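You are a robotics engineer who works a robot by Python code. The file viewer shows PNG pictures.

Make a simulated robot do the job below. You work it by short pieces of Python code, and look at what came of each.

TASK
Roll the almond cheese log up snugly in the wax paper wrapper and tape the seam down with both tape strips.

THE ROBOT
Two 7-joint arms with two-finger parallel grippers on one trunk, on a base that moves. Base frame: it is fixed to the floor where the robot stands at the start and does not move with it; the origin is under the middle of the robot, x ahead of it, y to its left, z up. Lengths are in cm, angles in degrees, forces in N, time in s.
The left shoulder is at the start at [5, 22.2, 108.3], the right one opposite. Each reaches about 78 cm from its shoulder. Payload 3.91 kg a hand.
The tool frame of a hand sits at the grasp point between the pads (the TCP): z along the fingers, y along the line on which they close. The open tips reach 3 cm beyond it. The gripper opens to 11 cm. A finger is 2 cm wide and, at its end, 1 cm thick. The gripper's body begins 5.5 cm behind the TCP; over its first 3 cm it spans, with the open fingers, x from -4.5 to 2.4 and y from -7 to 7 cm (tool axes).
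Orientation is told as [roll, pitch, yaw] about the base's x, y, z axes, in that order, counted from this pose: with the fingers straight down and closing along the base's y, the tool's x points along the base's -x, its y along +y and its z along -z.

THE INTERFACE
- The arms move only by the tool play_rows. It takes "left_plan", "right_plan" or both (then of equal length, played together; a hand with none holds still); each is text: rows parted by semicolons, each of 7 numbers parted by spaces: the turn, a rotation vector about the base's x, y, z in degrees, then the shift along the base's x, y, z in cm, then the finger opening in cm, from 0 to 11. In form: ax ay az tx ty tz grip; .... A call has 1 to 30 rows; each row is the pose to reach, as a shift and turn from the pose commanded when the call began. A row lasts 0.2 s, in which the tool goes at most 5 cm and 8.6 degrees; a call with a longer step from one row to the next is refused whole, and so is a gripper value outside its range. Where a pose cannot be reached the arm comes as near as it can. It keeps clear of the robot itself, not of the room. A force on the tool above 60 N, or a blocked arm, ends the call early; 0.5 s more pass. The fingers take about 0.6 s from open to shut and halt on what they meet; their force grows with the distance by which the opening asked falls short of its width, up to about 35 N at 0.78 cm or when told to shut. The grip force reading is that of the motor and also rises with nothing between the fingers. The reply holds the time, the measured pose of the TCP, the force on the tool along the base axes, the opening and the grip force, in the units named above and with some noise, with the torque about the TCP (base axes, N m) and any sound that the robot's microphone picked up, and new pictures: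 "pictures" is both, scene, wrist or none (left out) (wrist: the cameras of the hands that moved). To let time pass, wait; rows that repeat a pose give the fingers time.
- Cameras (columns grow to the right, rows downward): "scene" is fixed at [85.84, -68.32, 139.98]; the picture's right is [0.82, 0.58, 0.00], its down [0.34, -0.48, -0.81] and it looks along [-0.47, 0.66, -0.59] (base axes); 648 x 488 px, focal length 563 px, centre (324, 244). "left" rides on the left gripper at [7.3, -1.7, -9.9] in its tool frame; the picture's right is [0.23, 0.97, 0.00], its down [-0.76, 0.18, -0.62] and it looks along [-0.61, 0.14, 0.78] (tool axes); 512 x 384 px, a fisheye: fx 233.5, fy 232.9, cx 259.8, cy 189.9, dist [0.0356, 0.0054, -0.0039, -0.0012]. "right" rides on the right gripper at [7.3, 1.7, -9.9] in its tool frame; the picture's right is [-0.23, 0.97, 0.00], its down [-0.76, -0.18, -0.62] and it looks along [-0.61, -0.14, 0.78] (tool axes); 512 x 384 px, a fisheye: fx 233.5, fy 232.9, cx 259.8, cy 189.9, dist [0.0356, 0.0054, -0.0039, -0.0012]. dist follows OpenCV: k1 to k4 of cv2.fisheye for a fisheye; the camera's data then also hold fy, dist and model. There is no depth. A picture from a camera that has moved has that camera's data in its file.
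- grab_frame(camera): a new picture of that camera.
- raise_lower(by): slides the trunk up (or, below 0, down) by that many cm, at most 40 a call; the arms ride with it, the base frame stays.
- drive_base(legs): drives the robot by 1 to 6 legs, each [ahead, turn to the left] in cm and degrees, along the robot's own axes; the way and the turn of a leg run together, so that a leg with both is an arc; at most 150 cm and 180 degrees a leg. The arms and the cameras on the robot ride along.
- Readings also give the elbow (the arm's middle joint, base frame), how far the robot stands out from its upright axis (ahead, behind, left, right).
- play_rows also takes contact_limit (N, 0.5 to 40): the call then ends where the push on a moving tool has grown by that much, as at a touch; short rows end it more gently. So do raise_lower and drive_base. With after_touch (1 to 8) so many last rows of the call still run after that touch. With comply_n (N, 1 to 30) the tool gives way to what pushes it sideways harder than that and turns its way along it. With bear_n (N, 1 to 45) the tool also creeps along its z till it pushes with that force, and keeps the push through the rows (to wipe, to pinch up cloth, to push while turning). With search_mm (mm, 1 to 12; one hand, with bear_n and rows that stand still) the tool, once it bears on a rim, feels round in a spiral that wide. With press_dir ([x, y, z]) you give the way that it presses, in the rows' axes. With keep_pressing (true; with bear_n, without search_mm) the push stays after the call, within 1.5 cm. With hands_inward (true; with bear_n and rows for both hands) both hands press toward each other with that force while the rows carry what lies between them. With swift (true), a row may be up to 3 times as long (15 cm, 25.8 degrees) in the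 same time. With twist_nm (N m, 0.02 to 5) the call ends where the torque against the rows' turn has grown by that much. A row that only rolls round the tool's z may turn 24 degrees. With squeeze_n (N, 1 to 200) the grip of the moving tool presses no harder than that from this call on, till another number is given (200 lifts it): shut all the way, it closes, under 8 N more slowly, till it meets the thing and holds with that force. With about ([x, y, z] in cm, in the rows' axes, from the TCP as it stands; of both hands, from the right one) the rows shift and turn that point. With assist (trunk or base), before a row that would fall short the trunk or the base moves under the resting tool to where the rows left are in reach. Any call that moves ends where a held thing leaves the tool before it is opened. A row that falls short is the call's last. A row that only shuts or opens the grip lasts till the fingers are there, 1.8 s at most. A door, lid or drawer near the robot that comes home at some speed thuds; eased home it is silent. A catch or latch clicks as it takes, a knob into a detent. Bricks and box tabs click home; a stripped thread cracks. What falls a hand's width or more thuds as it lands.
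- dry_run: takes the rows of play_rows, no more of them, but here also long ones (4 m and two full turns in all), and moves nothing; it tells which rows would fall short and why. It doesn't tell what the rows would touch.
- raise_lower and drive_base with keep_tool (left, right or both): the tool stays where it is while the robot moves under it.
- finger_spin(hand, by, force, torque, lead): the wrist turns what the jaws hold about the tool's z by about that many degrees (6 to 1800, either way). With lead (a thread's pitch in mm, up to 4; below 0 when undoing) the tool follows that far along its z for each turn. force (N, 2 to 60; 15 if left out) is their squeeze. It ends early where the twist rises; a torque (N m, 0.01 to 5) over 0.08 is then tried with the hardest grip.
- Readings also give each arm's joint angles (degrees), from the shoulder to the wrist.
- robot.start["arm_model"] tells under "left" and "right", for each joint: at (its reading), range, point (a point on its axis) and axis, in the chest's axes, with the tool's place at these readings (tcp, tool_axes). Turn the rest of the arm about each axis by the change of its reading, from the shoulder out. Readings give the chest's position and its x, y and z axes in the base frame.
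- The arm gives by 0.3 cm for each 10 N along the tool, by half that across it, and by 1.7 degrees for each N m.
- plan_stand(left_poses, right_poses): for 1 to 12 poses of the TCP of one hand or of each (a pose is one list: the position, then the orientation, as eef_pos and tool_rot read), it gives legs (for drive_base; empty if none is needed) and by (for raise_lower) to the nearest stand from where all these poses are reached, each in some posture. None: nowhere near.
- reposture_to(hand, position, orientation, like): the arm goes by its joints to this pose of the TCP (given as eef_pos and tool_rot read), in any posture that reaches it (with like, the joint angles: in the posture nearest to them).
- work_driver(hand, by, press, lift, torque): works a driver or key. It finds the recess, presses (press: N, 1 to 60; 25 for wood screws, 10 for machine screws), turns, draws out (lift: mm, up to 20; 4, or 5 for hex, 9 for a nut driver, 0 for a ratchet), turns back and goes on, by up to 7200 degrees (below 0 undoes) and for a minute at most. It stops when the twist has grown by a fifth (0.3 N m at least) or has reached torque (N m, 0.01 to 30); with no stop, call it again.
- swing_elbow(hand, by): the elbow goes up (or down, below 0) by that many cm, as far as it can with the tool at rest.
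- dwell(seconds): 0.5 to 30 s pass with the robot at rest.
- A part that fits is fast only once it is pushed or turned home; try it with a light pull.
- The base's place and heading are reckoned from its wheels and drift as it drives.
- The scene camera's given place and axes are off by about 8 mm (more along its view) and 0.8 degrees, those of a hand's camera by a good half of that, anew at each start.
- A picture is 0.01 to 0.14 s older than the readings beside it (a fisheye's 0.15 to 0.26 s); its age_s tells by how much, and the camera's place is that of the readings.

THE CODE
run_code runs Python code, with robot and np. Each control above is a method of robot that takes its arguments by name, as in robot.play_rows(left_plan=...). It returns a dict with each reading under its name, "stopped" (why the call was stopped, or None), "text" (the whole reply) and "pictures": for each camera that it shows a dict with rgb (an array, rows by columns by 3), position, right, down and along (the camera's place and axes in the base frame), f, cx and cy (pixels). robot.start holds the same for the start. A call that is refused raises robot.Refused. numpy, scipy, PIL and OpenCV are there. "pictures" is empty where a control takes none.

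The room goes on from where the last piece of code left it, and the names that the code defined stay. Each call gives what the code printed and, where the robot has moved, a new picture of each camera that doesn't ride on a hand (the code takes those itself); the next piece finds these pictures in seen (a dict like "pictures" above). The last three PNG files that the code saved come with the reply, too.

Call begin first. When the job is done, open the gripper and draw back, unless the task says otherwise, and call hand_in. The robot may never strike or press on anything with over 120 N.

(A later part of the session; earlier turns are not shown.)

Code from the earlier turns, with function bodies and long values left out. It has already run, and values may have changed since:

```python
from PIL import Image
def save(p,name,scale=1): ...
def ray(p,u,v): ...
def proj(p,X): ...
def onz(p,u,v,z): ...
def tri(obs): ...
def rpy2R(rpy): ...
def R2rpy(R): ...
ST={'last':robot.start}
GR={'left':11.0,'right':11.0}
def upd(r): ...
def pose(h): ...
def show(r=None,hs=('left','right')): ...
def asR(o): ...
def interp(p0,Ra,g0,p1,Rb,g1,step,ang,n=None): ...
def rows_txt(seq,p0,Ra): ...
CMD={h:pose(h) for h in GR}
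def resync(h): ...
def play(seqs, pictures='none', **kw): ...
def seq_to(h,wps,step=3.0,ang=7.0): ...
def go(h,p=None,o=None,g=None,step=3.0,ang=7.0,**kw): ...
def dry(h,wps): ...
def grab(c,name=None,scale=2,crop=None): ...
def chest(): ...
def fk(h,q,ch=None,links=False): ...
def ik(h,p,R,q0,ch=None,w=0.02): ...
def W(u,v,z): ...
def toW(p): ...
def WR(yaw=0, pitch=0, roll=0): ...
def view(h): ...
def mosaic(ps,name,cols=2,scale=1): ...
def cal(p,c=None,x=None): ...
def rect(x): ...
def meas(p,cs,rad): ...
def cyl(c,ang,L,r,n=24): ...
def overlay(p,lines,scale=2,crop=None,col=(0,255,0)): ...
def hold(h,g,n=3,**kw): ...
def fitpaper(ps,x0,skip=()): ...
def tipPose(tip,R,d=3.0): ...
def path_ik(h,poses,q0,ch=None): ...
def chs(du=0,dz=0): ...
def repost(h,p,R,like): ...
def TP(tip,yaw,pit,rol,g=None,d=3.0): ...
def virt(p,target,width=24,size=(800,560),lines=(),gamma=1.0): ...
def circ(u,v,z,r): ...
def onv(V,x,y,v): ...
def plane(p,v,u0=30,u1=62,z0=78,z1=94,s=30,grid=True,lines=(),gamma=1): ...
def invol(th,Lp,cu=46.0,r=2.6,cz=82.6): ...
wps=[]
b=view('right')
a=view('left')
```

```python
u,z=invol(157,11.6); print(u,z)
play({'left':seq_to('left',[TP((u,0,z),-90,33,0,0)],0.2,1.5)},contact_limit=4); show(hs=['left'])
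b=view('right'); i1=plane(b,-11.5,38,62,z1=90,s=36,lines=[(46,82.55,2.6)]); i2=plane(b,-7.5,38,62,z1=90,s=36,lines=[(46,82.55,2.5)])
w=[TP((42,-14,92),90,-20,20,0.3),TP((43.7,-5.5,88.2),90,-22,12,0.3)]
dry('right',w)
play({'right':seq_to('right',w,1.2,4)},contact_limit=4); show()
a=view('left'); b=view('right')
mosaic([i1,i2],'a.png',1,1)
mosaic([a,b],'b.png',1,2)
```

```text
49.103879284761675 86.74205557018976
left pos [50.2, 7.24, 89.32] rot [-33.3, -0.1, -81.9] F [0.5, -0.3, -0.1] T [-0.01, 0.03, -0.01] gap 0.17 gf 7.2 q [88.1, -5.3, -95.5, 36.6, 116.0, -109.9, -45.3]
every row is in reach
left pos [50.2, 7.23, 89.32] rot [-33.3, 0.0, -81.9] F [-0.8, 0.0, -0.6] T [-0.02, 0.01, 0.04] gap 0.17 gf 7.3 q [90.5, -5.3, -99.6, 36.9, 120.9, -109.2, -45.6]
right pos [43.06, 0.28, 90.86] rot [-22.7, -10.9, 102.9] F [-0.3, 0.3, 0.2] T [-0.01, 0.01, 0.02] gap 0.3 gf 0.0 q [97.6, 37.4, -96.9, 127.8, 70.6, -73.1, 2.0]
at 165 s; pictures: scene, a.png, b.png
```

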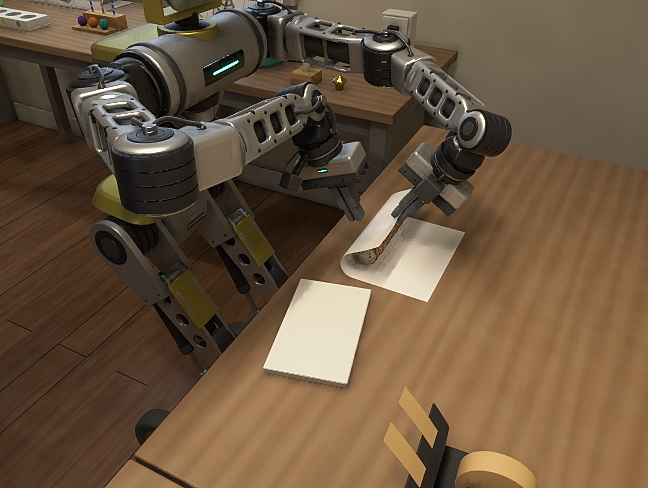

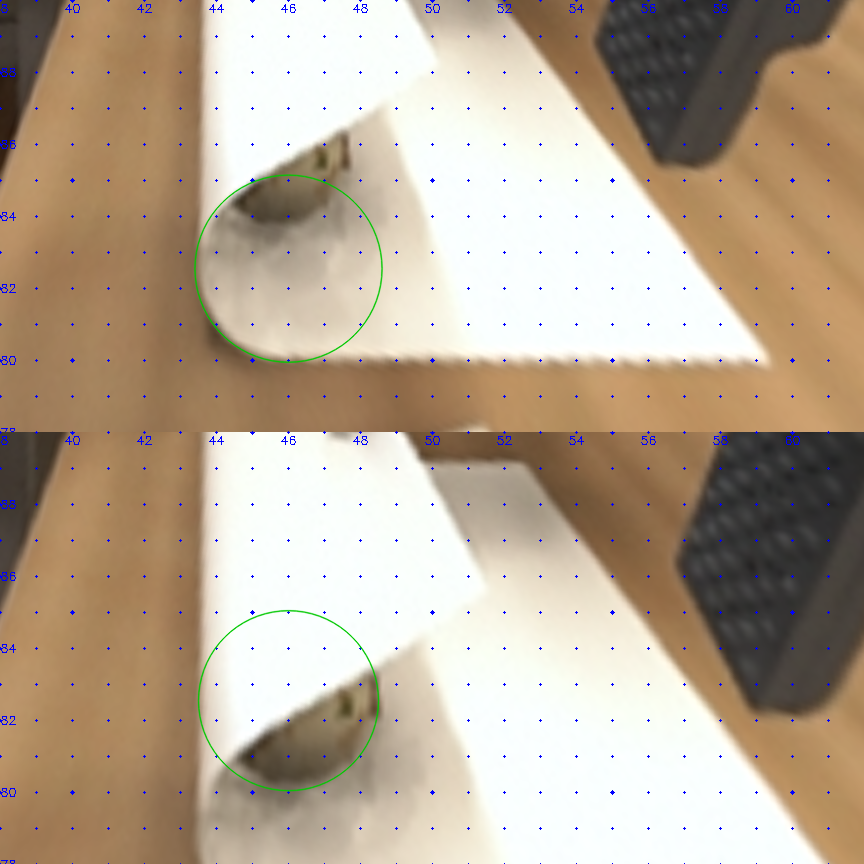

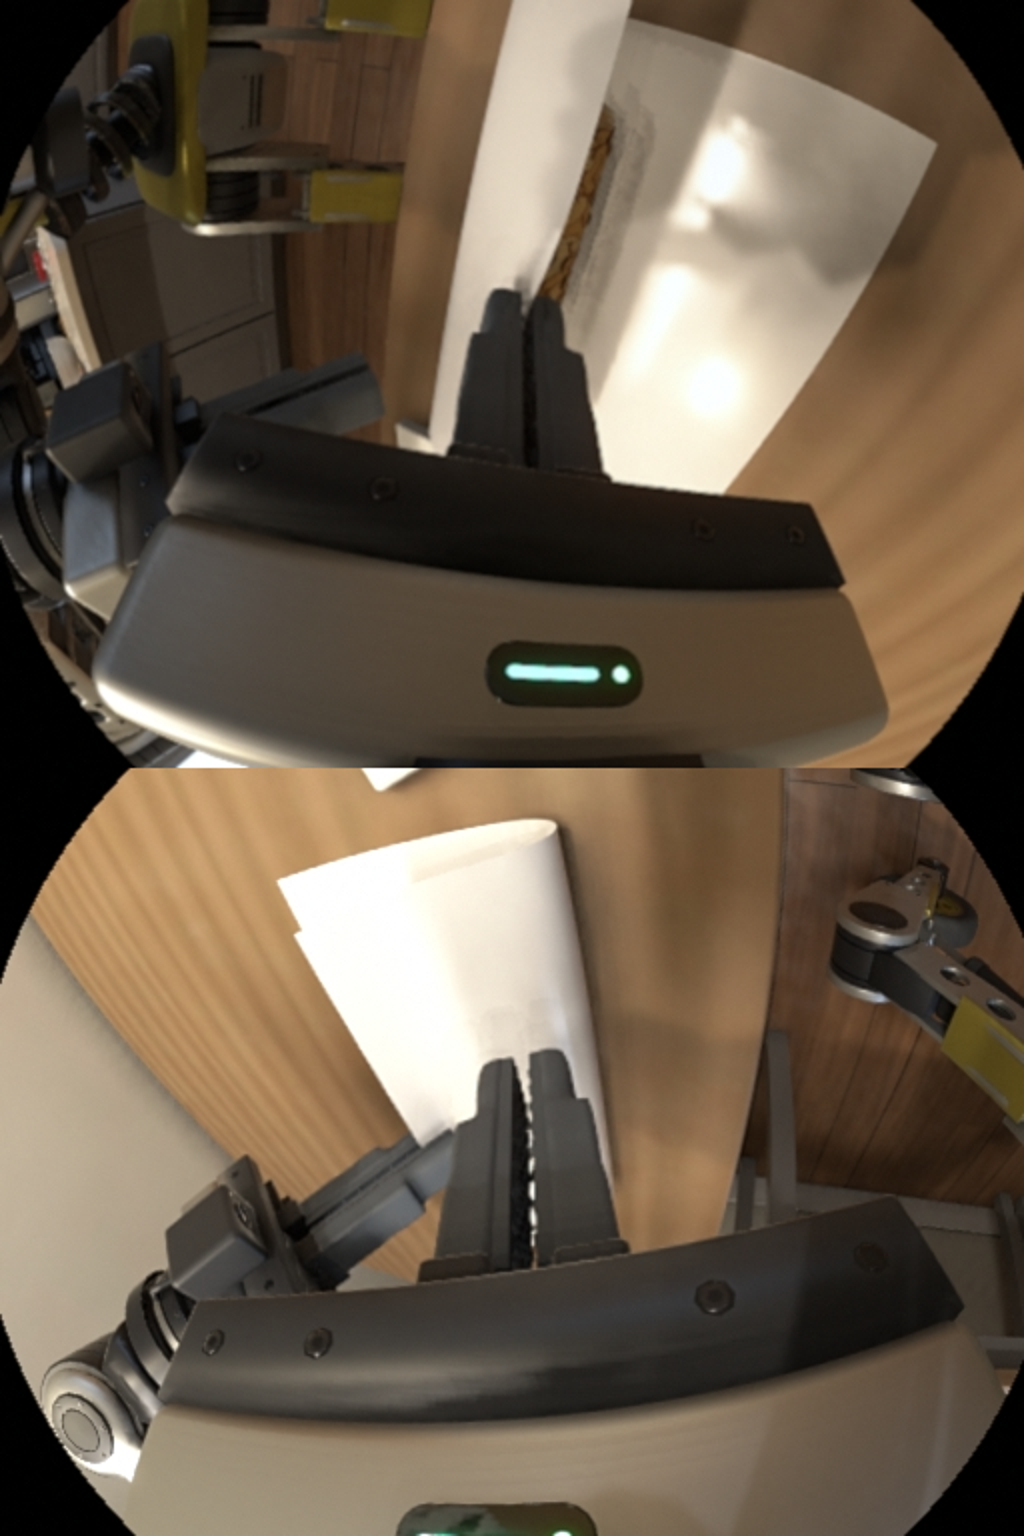

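```python
def tipof(h):
    p,R=pose(h); return toW(p+3*R[:,2])
def FW(h): return toW(ST['last'][h+'_wrist_force'])
play({'right':seq_to('right',[TP((44.7,-4.6,86.2),90,-20,12,0.3)],0.5,4)},contact_limit=3)
upd(robot.dwell(seconds=1)); print(tipof('right'),FW('right'))
play({'right':seq_to('right',[TP((45.3,-4.25,84.6),90,-20,12,0.3)],0.08,4)},contact_limit=2)
upd(robot.dwell(seconds=1)); print(tipof('right'),FW('right'),FW('left'))
a=view('left'); b=view('right'); s=grab('scene')
mosaic([a,b],'b.png',2,1.4)
Image.fromarray(virt(s,(48,-4,83),26)['rgb']).save('a.png')
```

```text
[44.75 -4.63 86.12] [-0.11  0.62 -0.4 ]
STOPPED: stopped in row 18 (right hand): the force on the tool changed by as much as was asked; the commanded pose now lies on the row's line, as far along as the tool got
[45.26 -4.3  85.13] [-0.23 -0.17  1.2 ] [ 0.08 -0.82 -0.4 ]
at 173 s; pictures: scene, b.png, a.png
```

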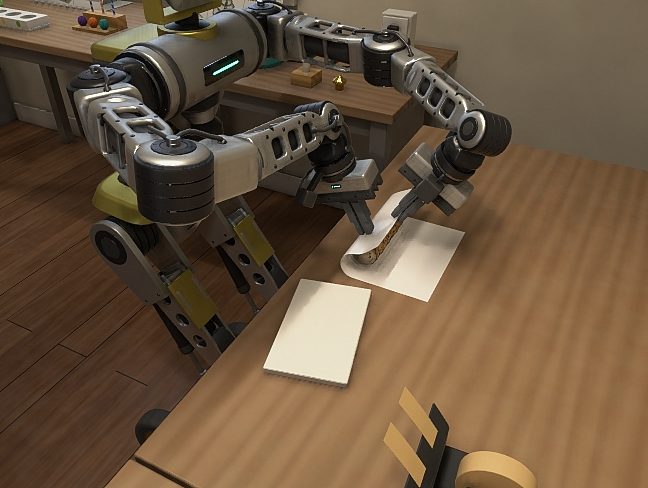

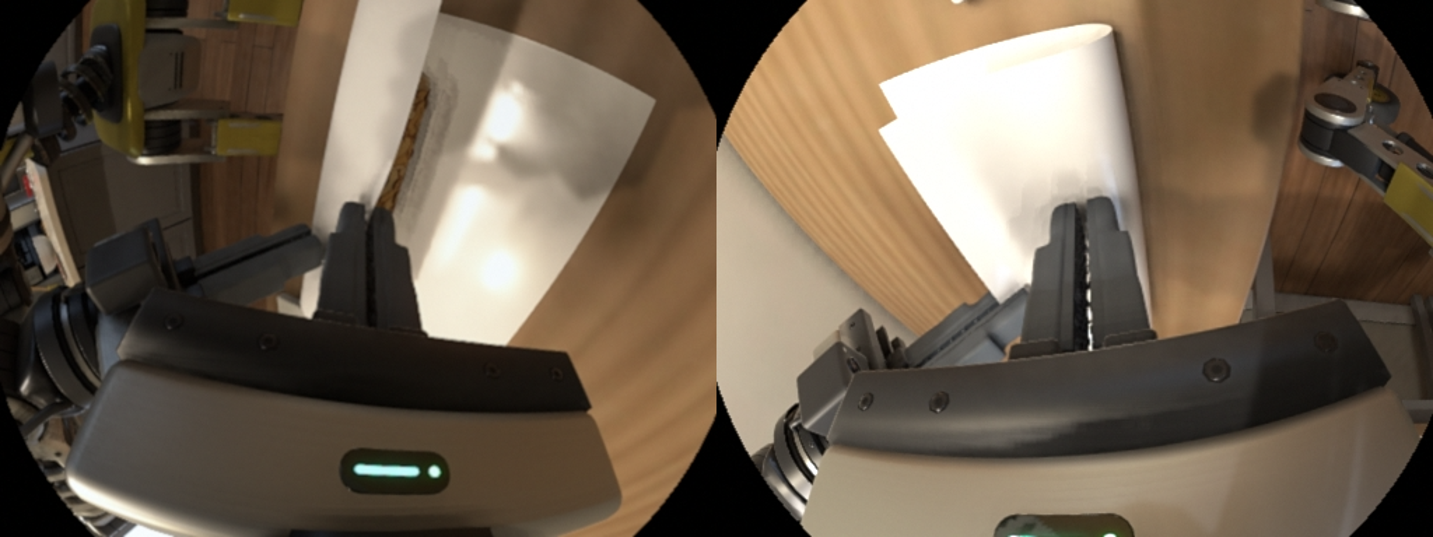

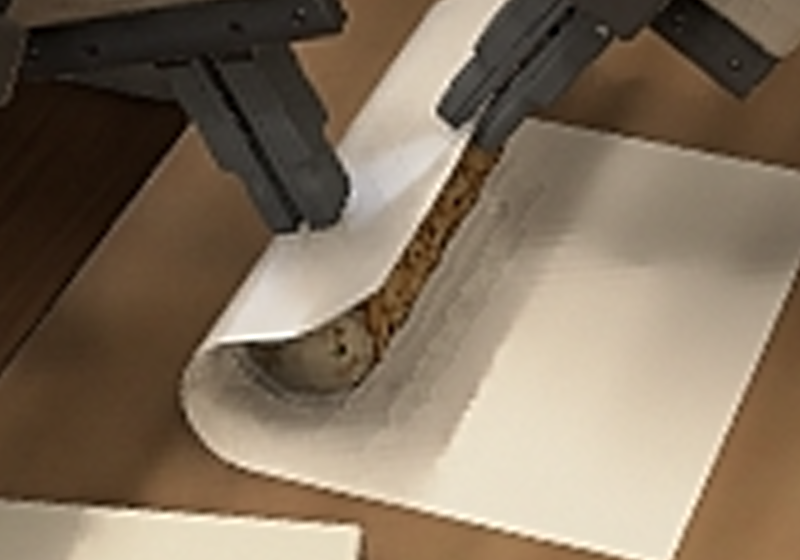

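```python
p,R=CMD['right']; go('right',p-[0,0,0.04])
p,R=CMD['left']
play({'left':[(p,R,g) for g in (0.6,1.0,1.4,1.8)]})
play({'left':seq_to('left',[TP((51.0,0.3,87.8),-90,22,0,1.8),TP((52,2,90),-90,10,-5,1.8)],0.4,2)},contact_limit=4)
upd(robot.dwell(seconds=1)); print(tipof('right'),FW('right'),FW('left'))
a=view('left'); b=view('right'); s=grab('scene')
mosaic([a,b],'b.png',2,1.4)
mosaic([virt(s,(48,-4,83),26),plane(s,-11.5,38,62,z1=90,s=36,lines=[(46,82.55,2.6)])],'a.png',1)
```

```text
[45.25 -4.31 85.12] [ 0.32 -0.55  3.  ] [-0.34 -0.96 -0.2 ]
at 180 s; pictures: scene, b.png, a.png
```

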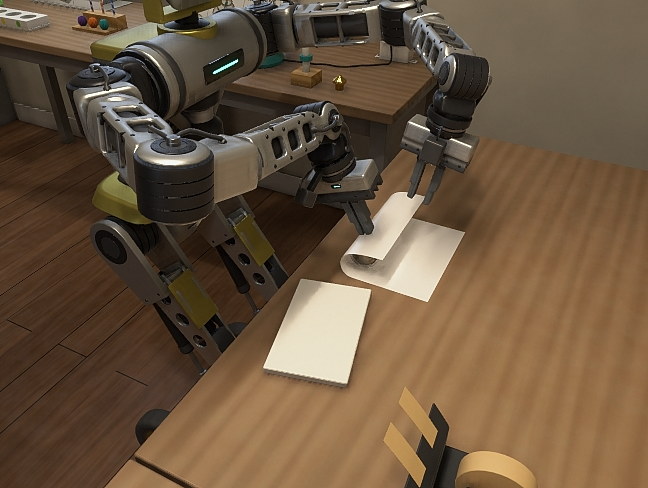

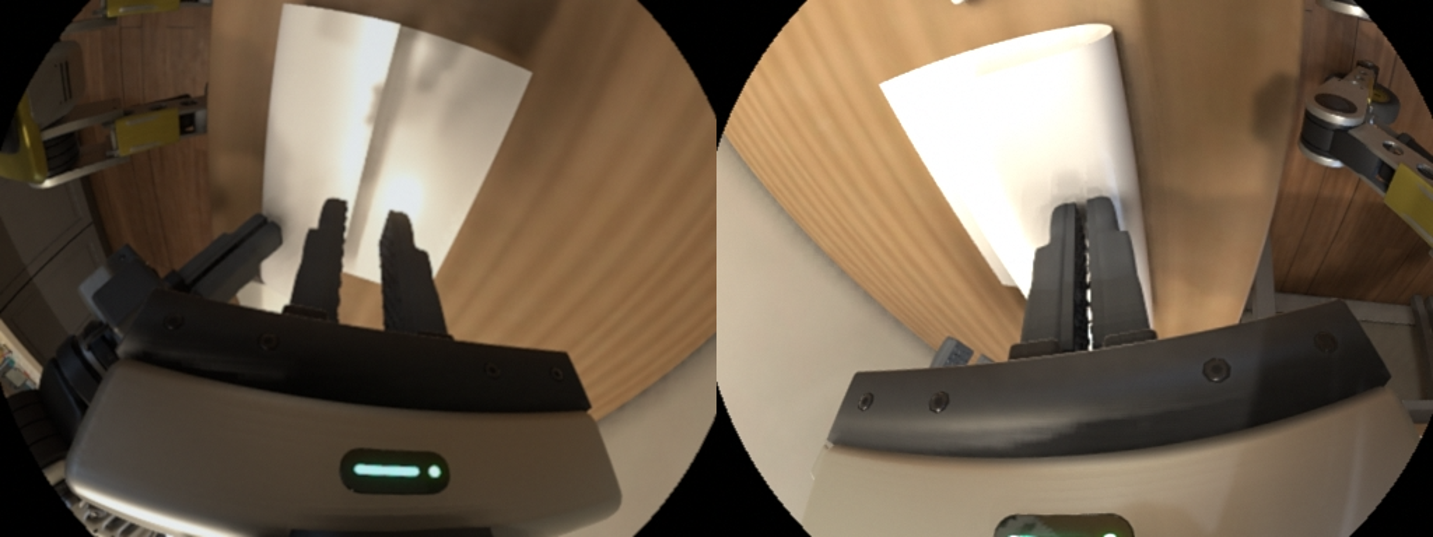

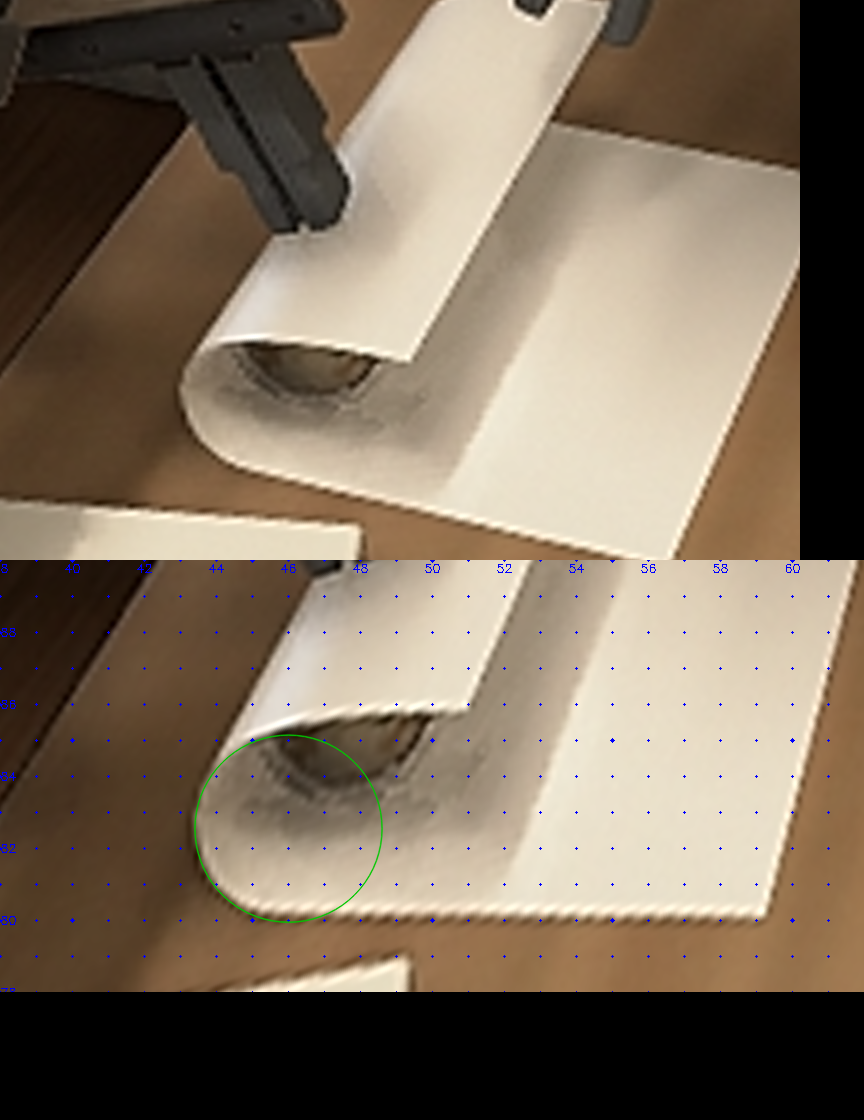

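```python
def GP(h,cu,phi,d=0.4,g=None,v=None,rol=None,cz=82.55):
    sg=1 if h=='left' else -1
    v={'left':4.0,'right':-4.7}[h] if v is None else v
    rol={'left':-12,'right':18}[h] if rol is None else rol
    R=WR(-90*sg,phi,rol)
    tip=W(cu,v,cz)+R[:,2]*d
    return (tip-3*R[:,2],R,g)
w=[TP((50,5.5,90),-90,8,-12,3.0),GP('left',46.3,0,-5.0,6.6)]
dry('left',w+[GP('left',46.05,0,0.4,6.2),GP('left',46.05,32,0.4,6.2)])
play({'left':seq_to('left',w,0.8,3)},contact_limit=4)
play({'left':seq_to('left',[GP('left',46.2,0,-1.5,6.4)],0.25,3)},contact_limit=3)
upd(robot.dwell(seconds=1)); print(tipof('right'),FW('right'),tipof('left'),FW('left'))
def look(cu=46,name='a.png',hands=True):
    global a,b,s
    s=grab('scene'); 
    mosaic([virt(s,(cu+2,-4,83),26),plane(s,-11.5,cu-8,cu+16,z1=90,s=36,lines=[(cu,82.55,2.6)])],name,1)
    if hands:
        a=view('left'); b=view('right'); mosaic([a,b],'b.png',2,1.4)
look()
```

```text
every row is in reach
[45.25 -4.31 85.11] [0.26 0.37 2.1 ] [46.02  4.22 84.14] [ 0.41 -0.67 -0.9 ]
at 190 s; pictures: scene, a.png, b.png
```

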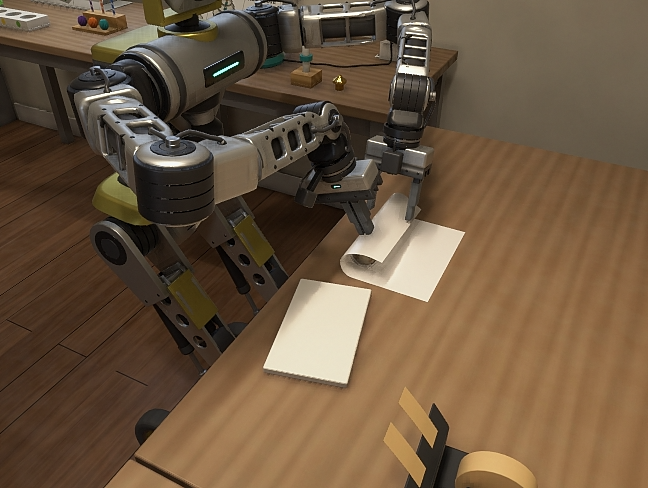

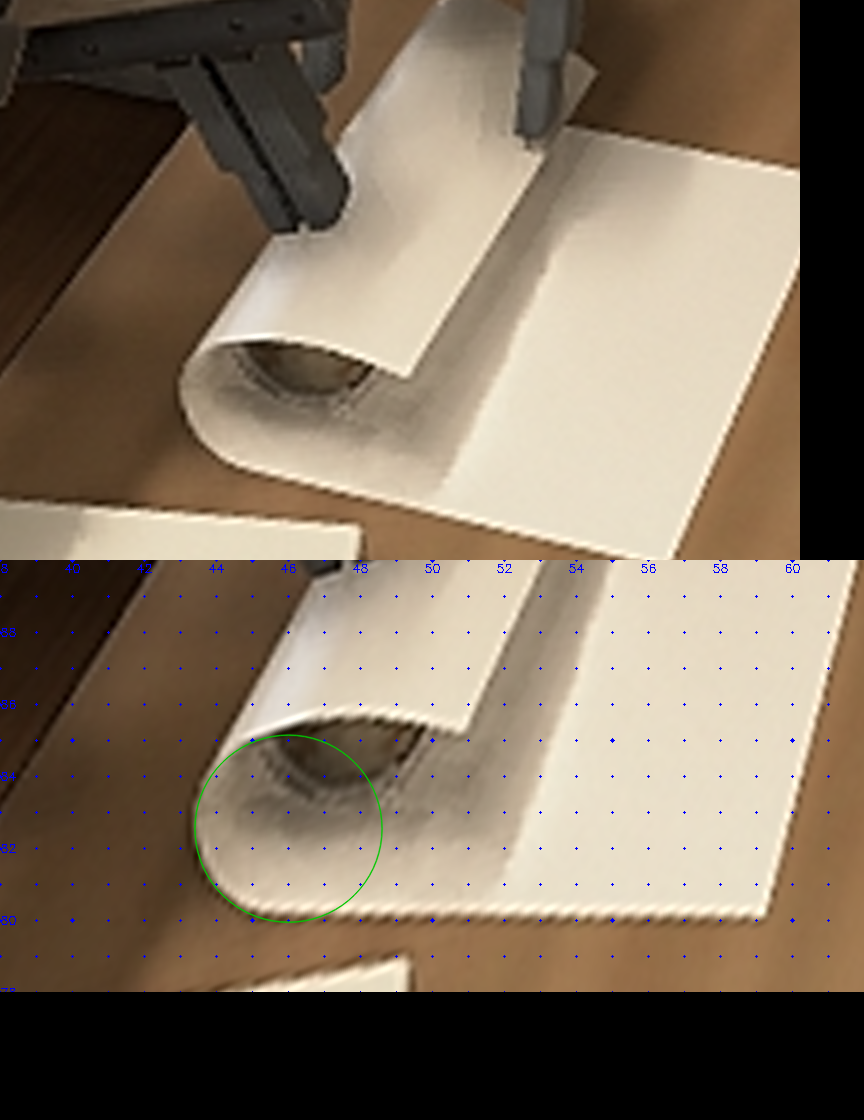

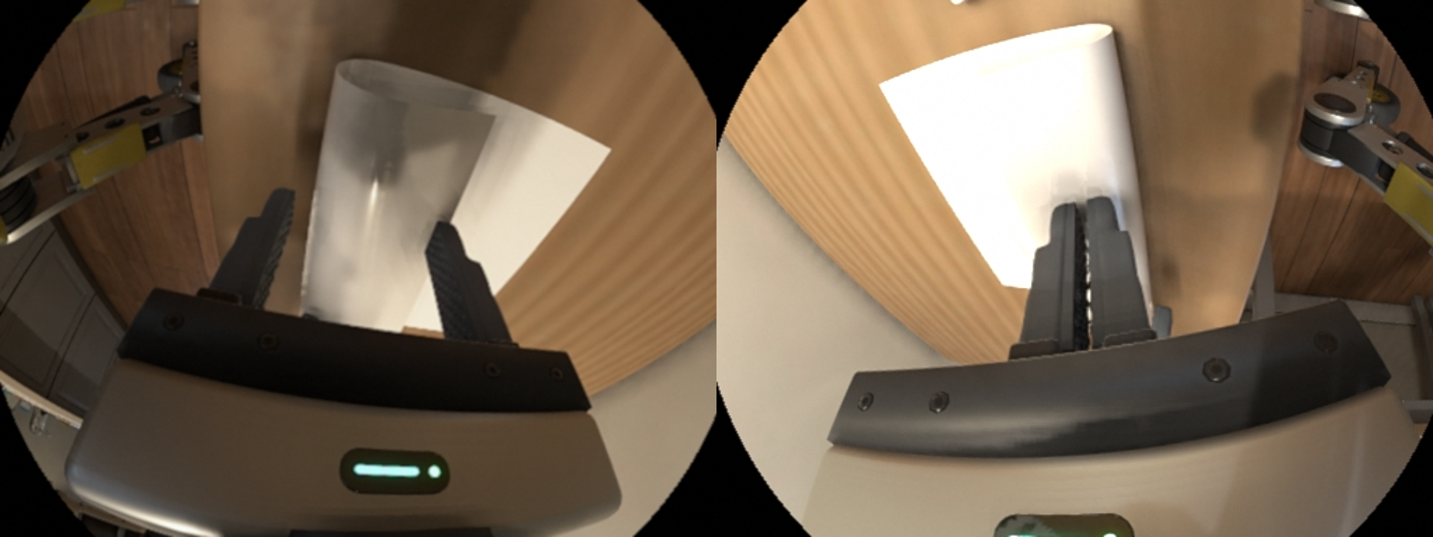

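```python
play({'left':seq_to('left',[GP('left',46.1,0,-0.6,6.0),GP('left',46.1,0,0.6,5.9)],0.15,3)},contact_limit=3)
upd(robot.dwell(seconds=1)); print(tipof('right'),FW('right'),tipof('left'),FW('left'))
look()
```

```text
[45.25 -4.31 85.11] [-0.59  0.09  3.  ] [46.07  3.87 82.05] [-0.33 -0.15  0.8 ]
at 196 s; pictures: scene, a.png, b.png
```

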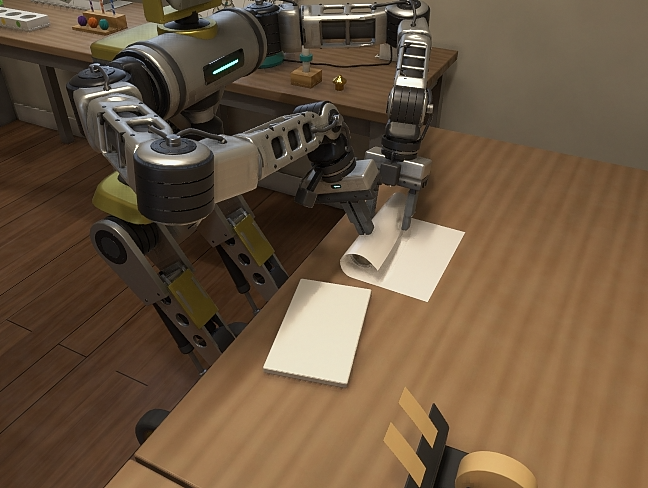

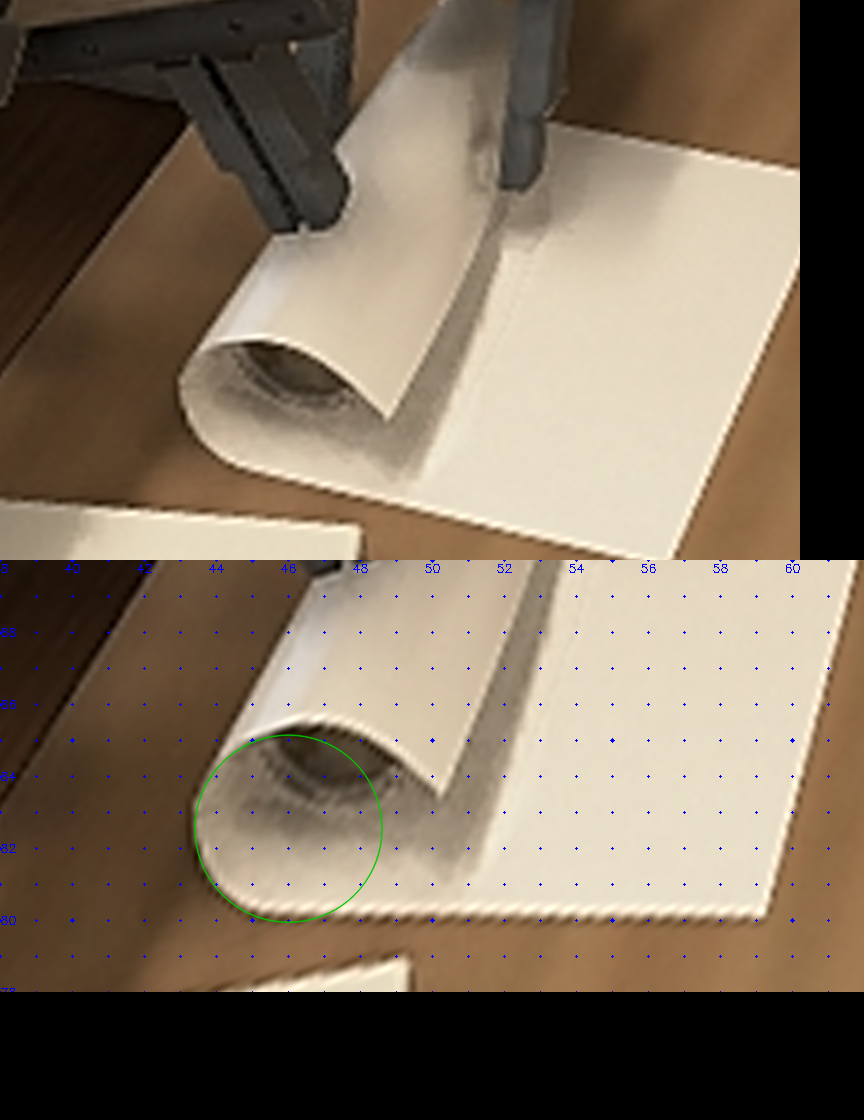

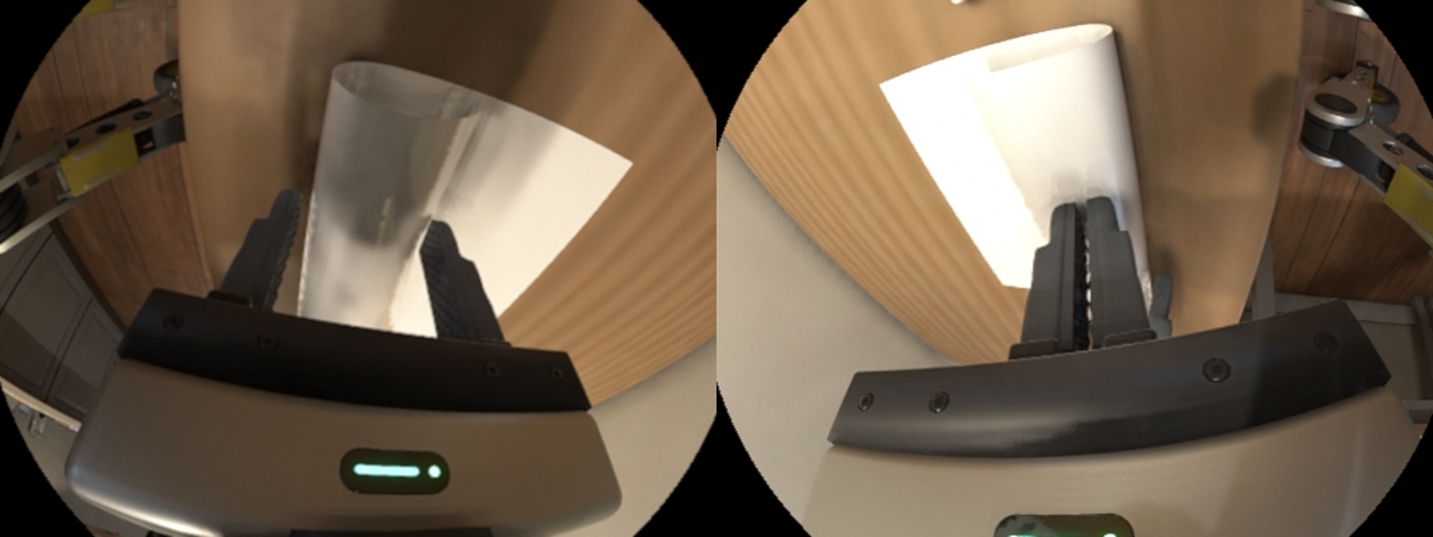

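```python
hold('left',0,4,squeeze_n=5)
upd(robot.dwell(seconds=1)); show(); 
w=[TP((44.6,-5.0,87.3),90,-15,15,0.3),GP('right',46.3,0,-5.0,6.6,v=-5.6)]
play({'right':seq_to('right',w,0.5,3)},contact_limit=4)
upd(robot.dwell(seconds=1)); show(); 
look()
```

```text
left pos [44.92, 11.09, 84.99] rot [0.0, -12.0, -82.1] F [0.2, -0.2, -0.1] T [0.0, -0.03, 0.02] gap 5.12 gf 4.5 q [94.3, 28.5, -103.3, 102.3, 95.2, -66.8, -18.3]
right pos [44.48, 1.52, 87.87] rot [-20.7, -10.9, 102.5] F [0.3, -0.3, 1.8] T [-0.01, -0.01, 0.02] gap 0.3 gf 0.1 q [93.4, 34.2, -98.9, 122.1, 68.2, -70.6, 0.3]
left pos [44.93, 11.09, 84.99] rot [0.0, -12.0, -82.1] F [1.1, 0.2, -0.5] T [0.01, -0.02, 0.04] gap 5.12 gf 4.3 q [94.3, 28.5, -103.3, 102.3, 95.2, -66.8, -18.4]
right pos [46.96, -1.42, 90.23] rot [0.4, -18.4, 98.4] F [-0.2, 0.3, -0.4] T [-0.02, -0.02, 0.01] gap 6.6 gf 0.1 q [91.4, 39.8, -91.1, 106.3, 98.9, -73.0, -24.9]
at 204 s; pictures: scene, a.png, b.png
```

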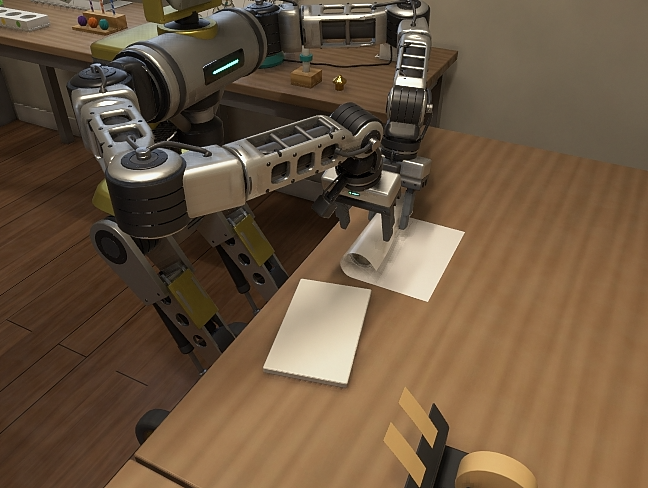

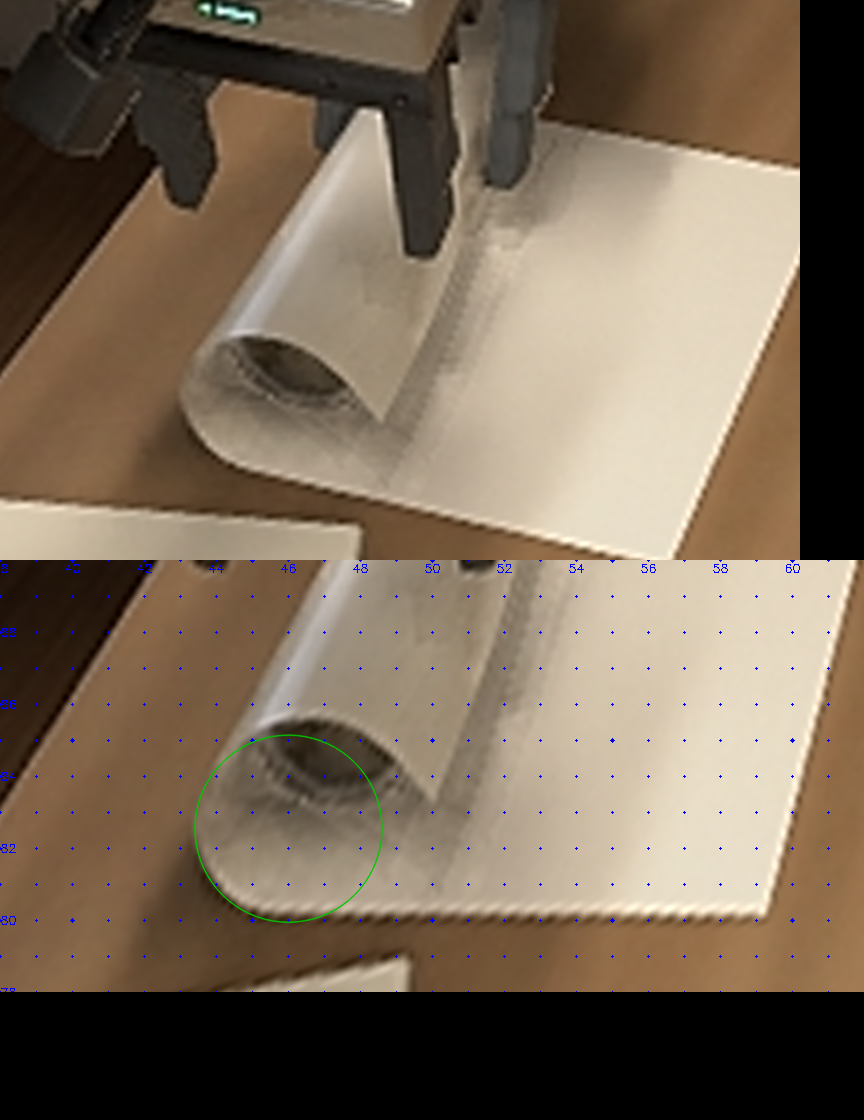

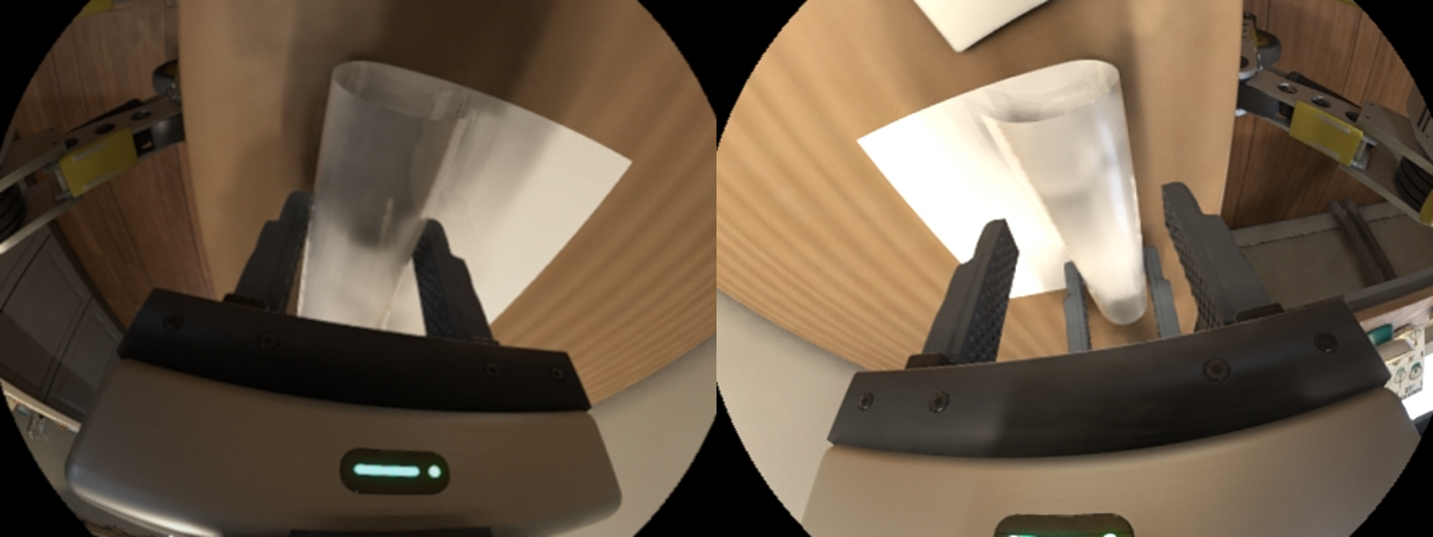

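```python
play({'right':seq_to('right',[GP('right',46.15,0,-2.0,6.2,v=-5.6),GP('right',46.1,0,-0.5,5.8,v=-5.6),GP('right',46.08,0,0.6,5.7,v=-5.6)],0.2,3)},contact_limit=3)
upd(robot.dwell(seconds=1)); print(tipof('right'),FW('right'),tipof('left'),FW('left'))
look()
```

```text
[46.09 -5.47 81.9 ] [-0.32  0.55  0.  ] [46.06  3.85 82.06] [-0.52 -0.13  1.4 ]
at 212 s; pictures: scene, a.png, b.png
```

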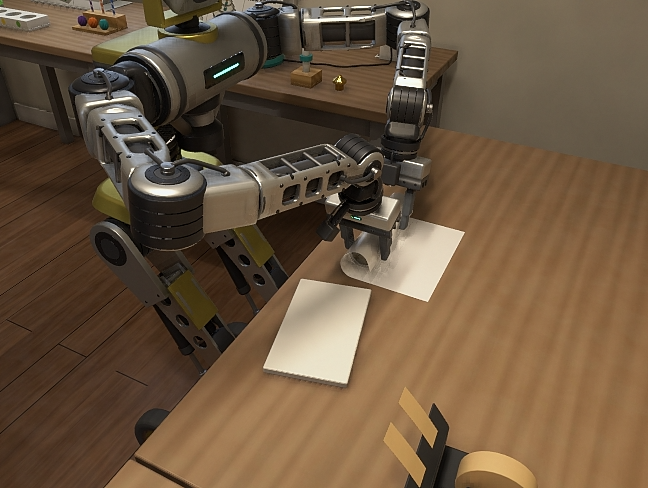

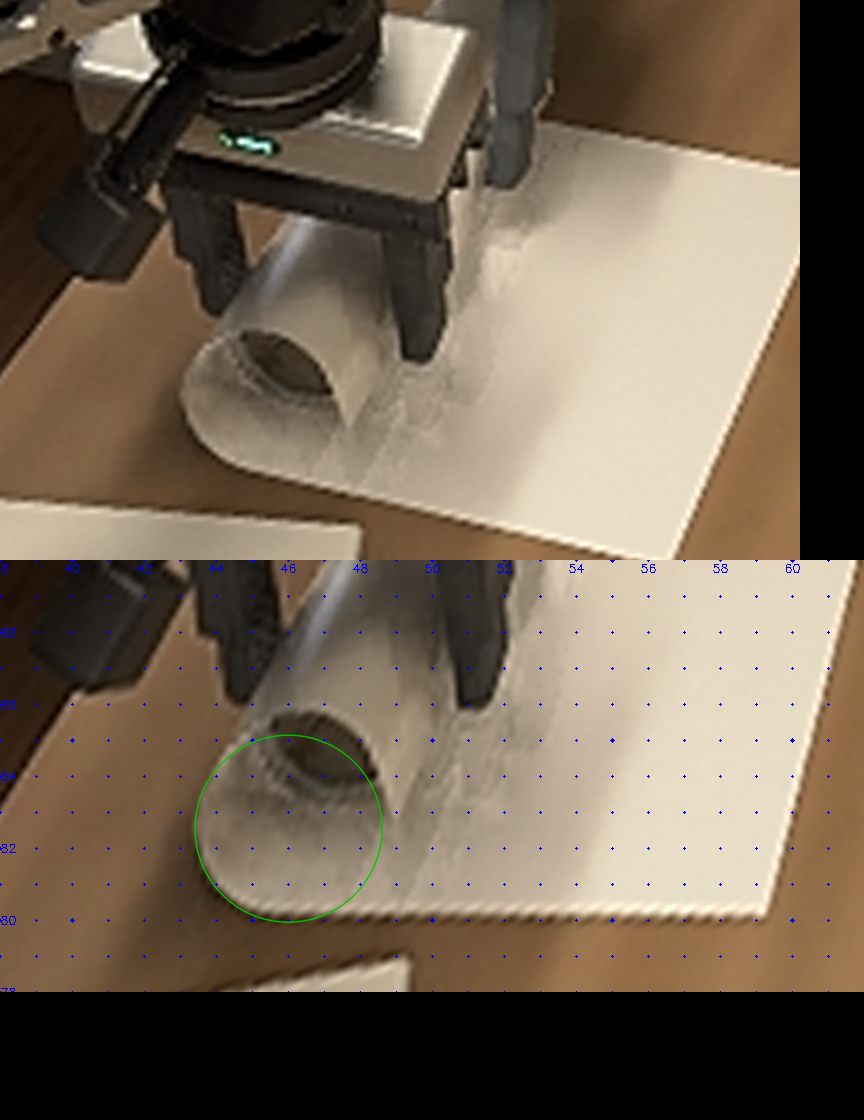

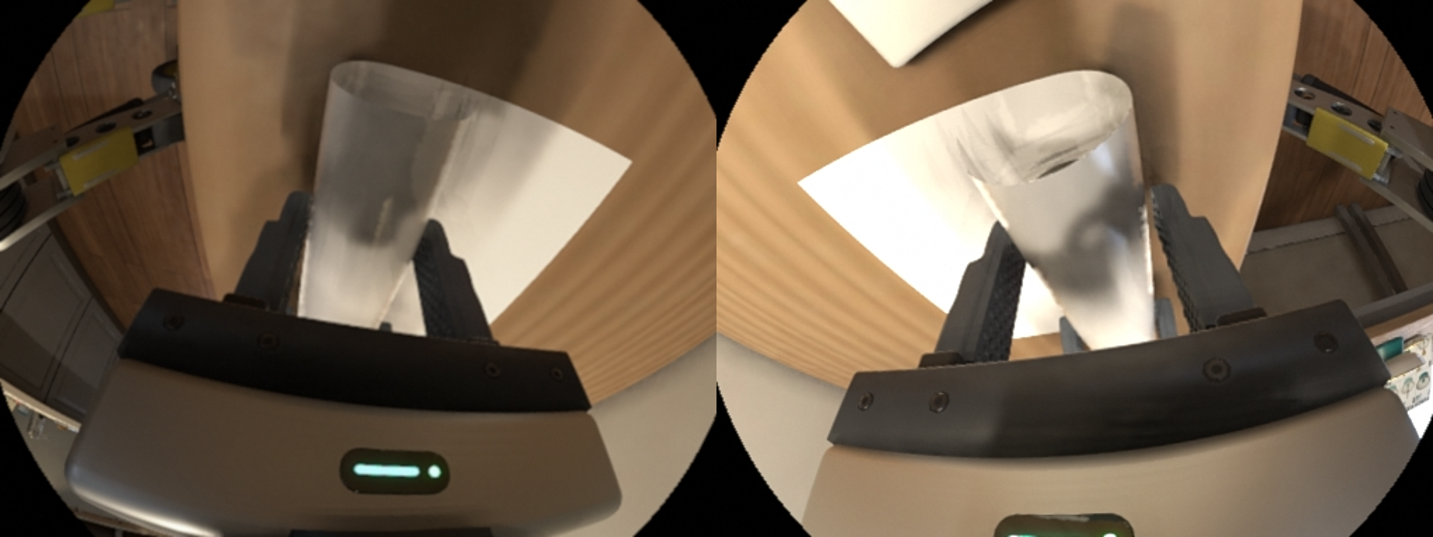

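```python
mosaic([plane(b,-11.5,41,53,78.5,87.5,s=55,lines=[(46.05,82.55,2.55)],gamma=2),plane(a,10.8,41,53,78.5,87.5,s=55,lines=[(46.05,82.55,2.55)],gamma=.8),plane(s,-11.5,41,53,78.5,87.5,s=55,lines=[(46.05,82.55,2.55)])],'a.png',2)
mosaic([virt(b,(46,-9,82.5),12,gamma=2),virt(a,(46,8,82.5),12,gamma=.8)],'b.png',1)
```

```text
at 212 s; pictures: a.png, b.png
```

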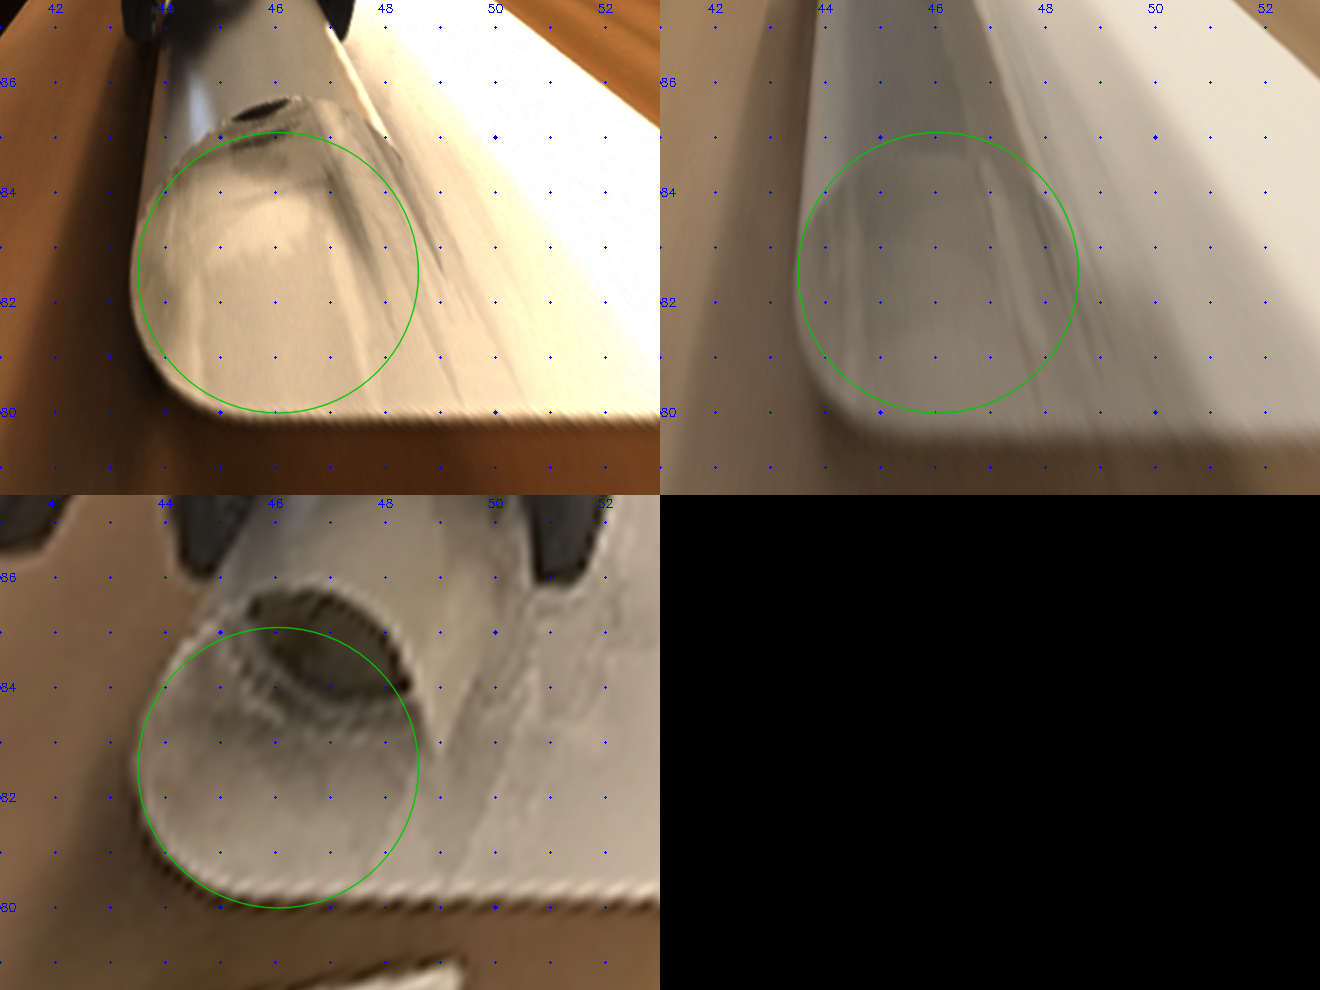

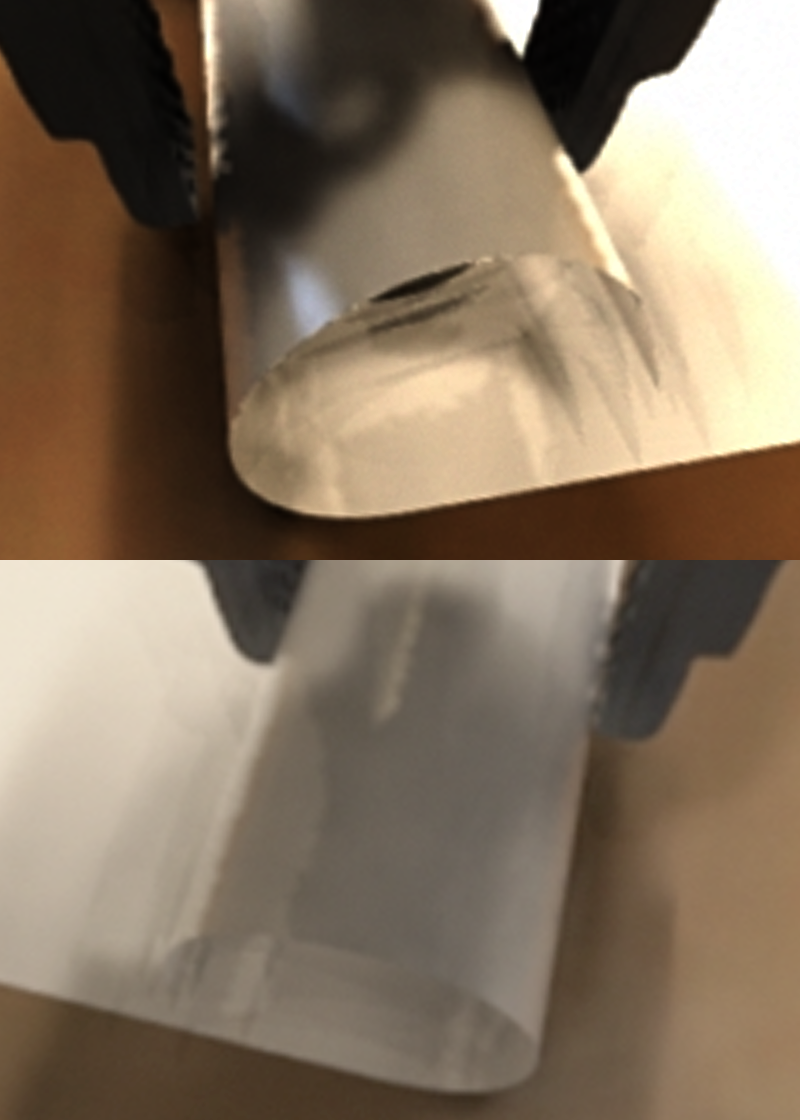

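```python
def both(wl,wr,step=0.3,ang=2.0,**kw):
    # waypoint lists of equal length, played in step
    out={'left':[],'right':[]}; cur={h:(CMD[h][0],CMD[h][1],GR[h]) for h in out}
    for l,r_ in zip(wl,wr):
        tg={}
        for h,w in (('left',l),('right',r_)):
            tg[h]=cur[h] if w is None else (np.array(w[0]),asR(w[1]),cur[h][2] if w[2] is None else w[2])
        n=max(len(interp(*cur[h],*tg[h],step,ang)) for h in out)
        for h in out: out[h]+=interp(*cur[h],*tg[h],step,ang,n); cur[h]=tg[h]
    return play(out,**kw)
def setg(h,g,n=2,**kw):
    return hold(h,g,n,**kw)
def stat():
    r=upd(robot.dwell(seconds=1))
    for h in ('left','right'): print(h,'tip',tipof(h),'F',FW(h),'gap',r[h+'_finger_gap'],'gf',r[h+'_grip_force'],'q',r[h+'_joint angles'])
def prof(cu=46.05,name='a.png',R_=2.55):
    global a,b,s
    a=view('left'); b=view('right'); s=grab('scene')
    k=dict(u0=cu-5,u1=cu+7,z0=78.5,z1=87.5,s=50,lines=[(cu,82.55,R_)])
    mosaic([plane(b,-11.5,gamma=2,**k),plane(a,10.8,gamma=.8,**k),plane(s,-11.5,**k),virt(s,(cu+2,-2,83),26,(600,450))],name,2)
    mosaic([a,b],'b.png',2,1.3)
play({'right':seq_to('right',[GP('right',45.98,0,0.4,5.35,v=-5.6)],0.1,3)})
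setg('left',5.4)
both([GP('left',45.95,0,0.6,5.4),GP('left',45.95,0,1.9,5.4)],[GP('right',45.95,0,0.5,5.35,v=-5.6),GP('right',45.95,0,1.8,5.35,v=-5.6)],step=0.12,contact_limit=3)
stat(); prof()
```

```text
left tip [45.91  3.49 80.75] F [-0.64 -0.21 -0.3 ] gap 5.39 gf 0.1 q [93.5, 28.0, -103.5, 102.1, 94.4, -66.3, -18.1]
right tip [46.06 -5.02 80.8 ] F [ 0.45  0.34 -0.3 ] gap 5.26 gf 0.1 q [86.8, 35.9, -96.4, 104.7, 92.8, -65.8, -22.5]
at 219 s; pictures: scene, a.png, b.png
```

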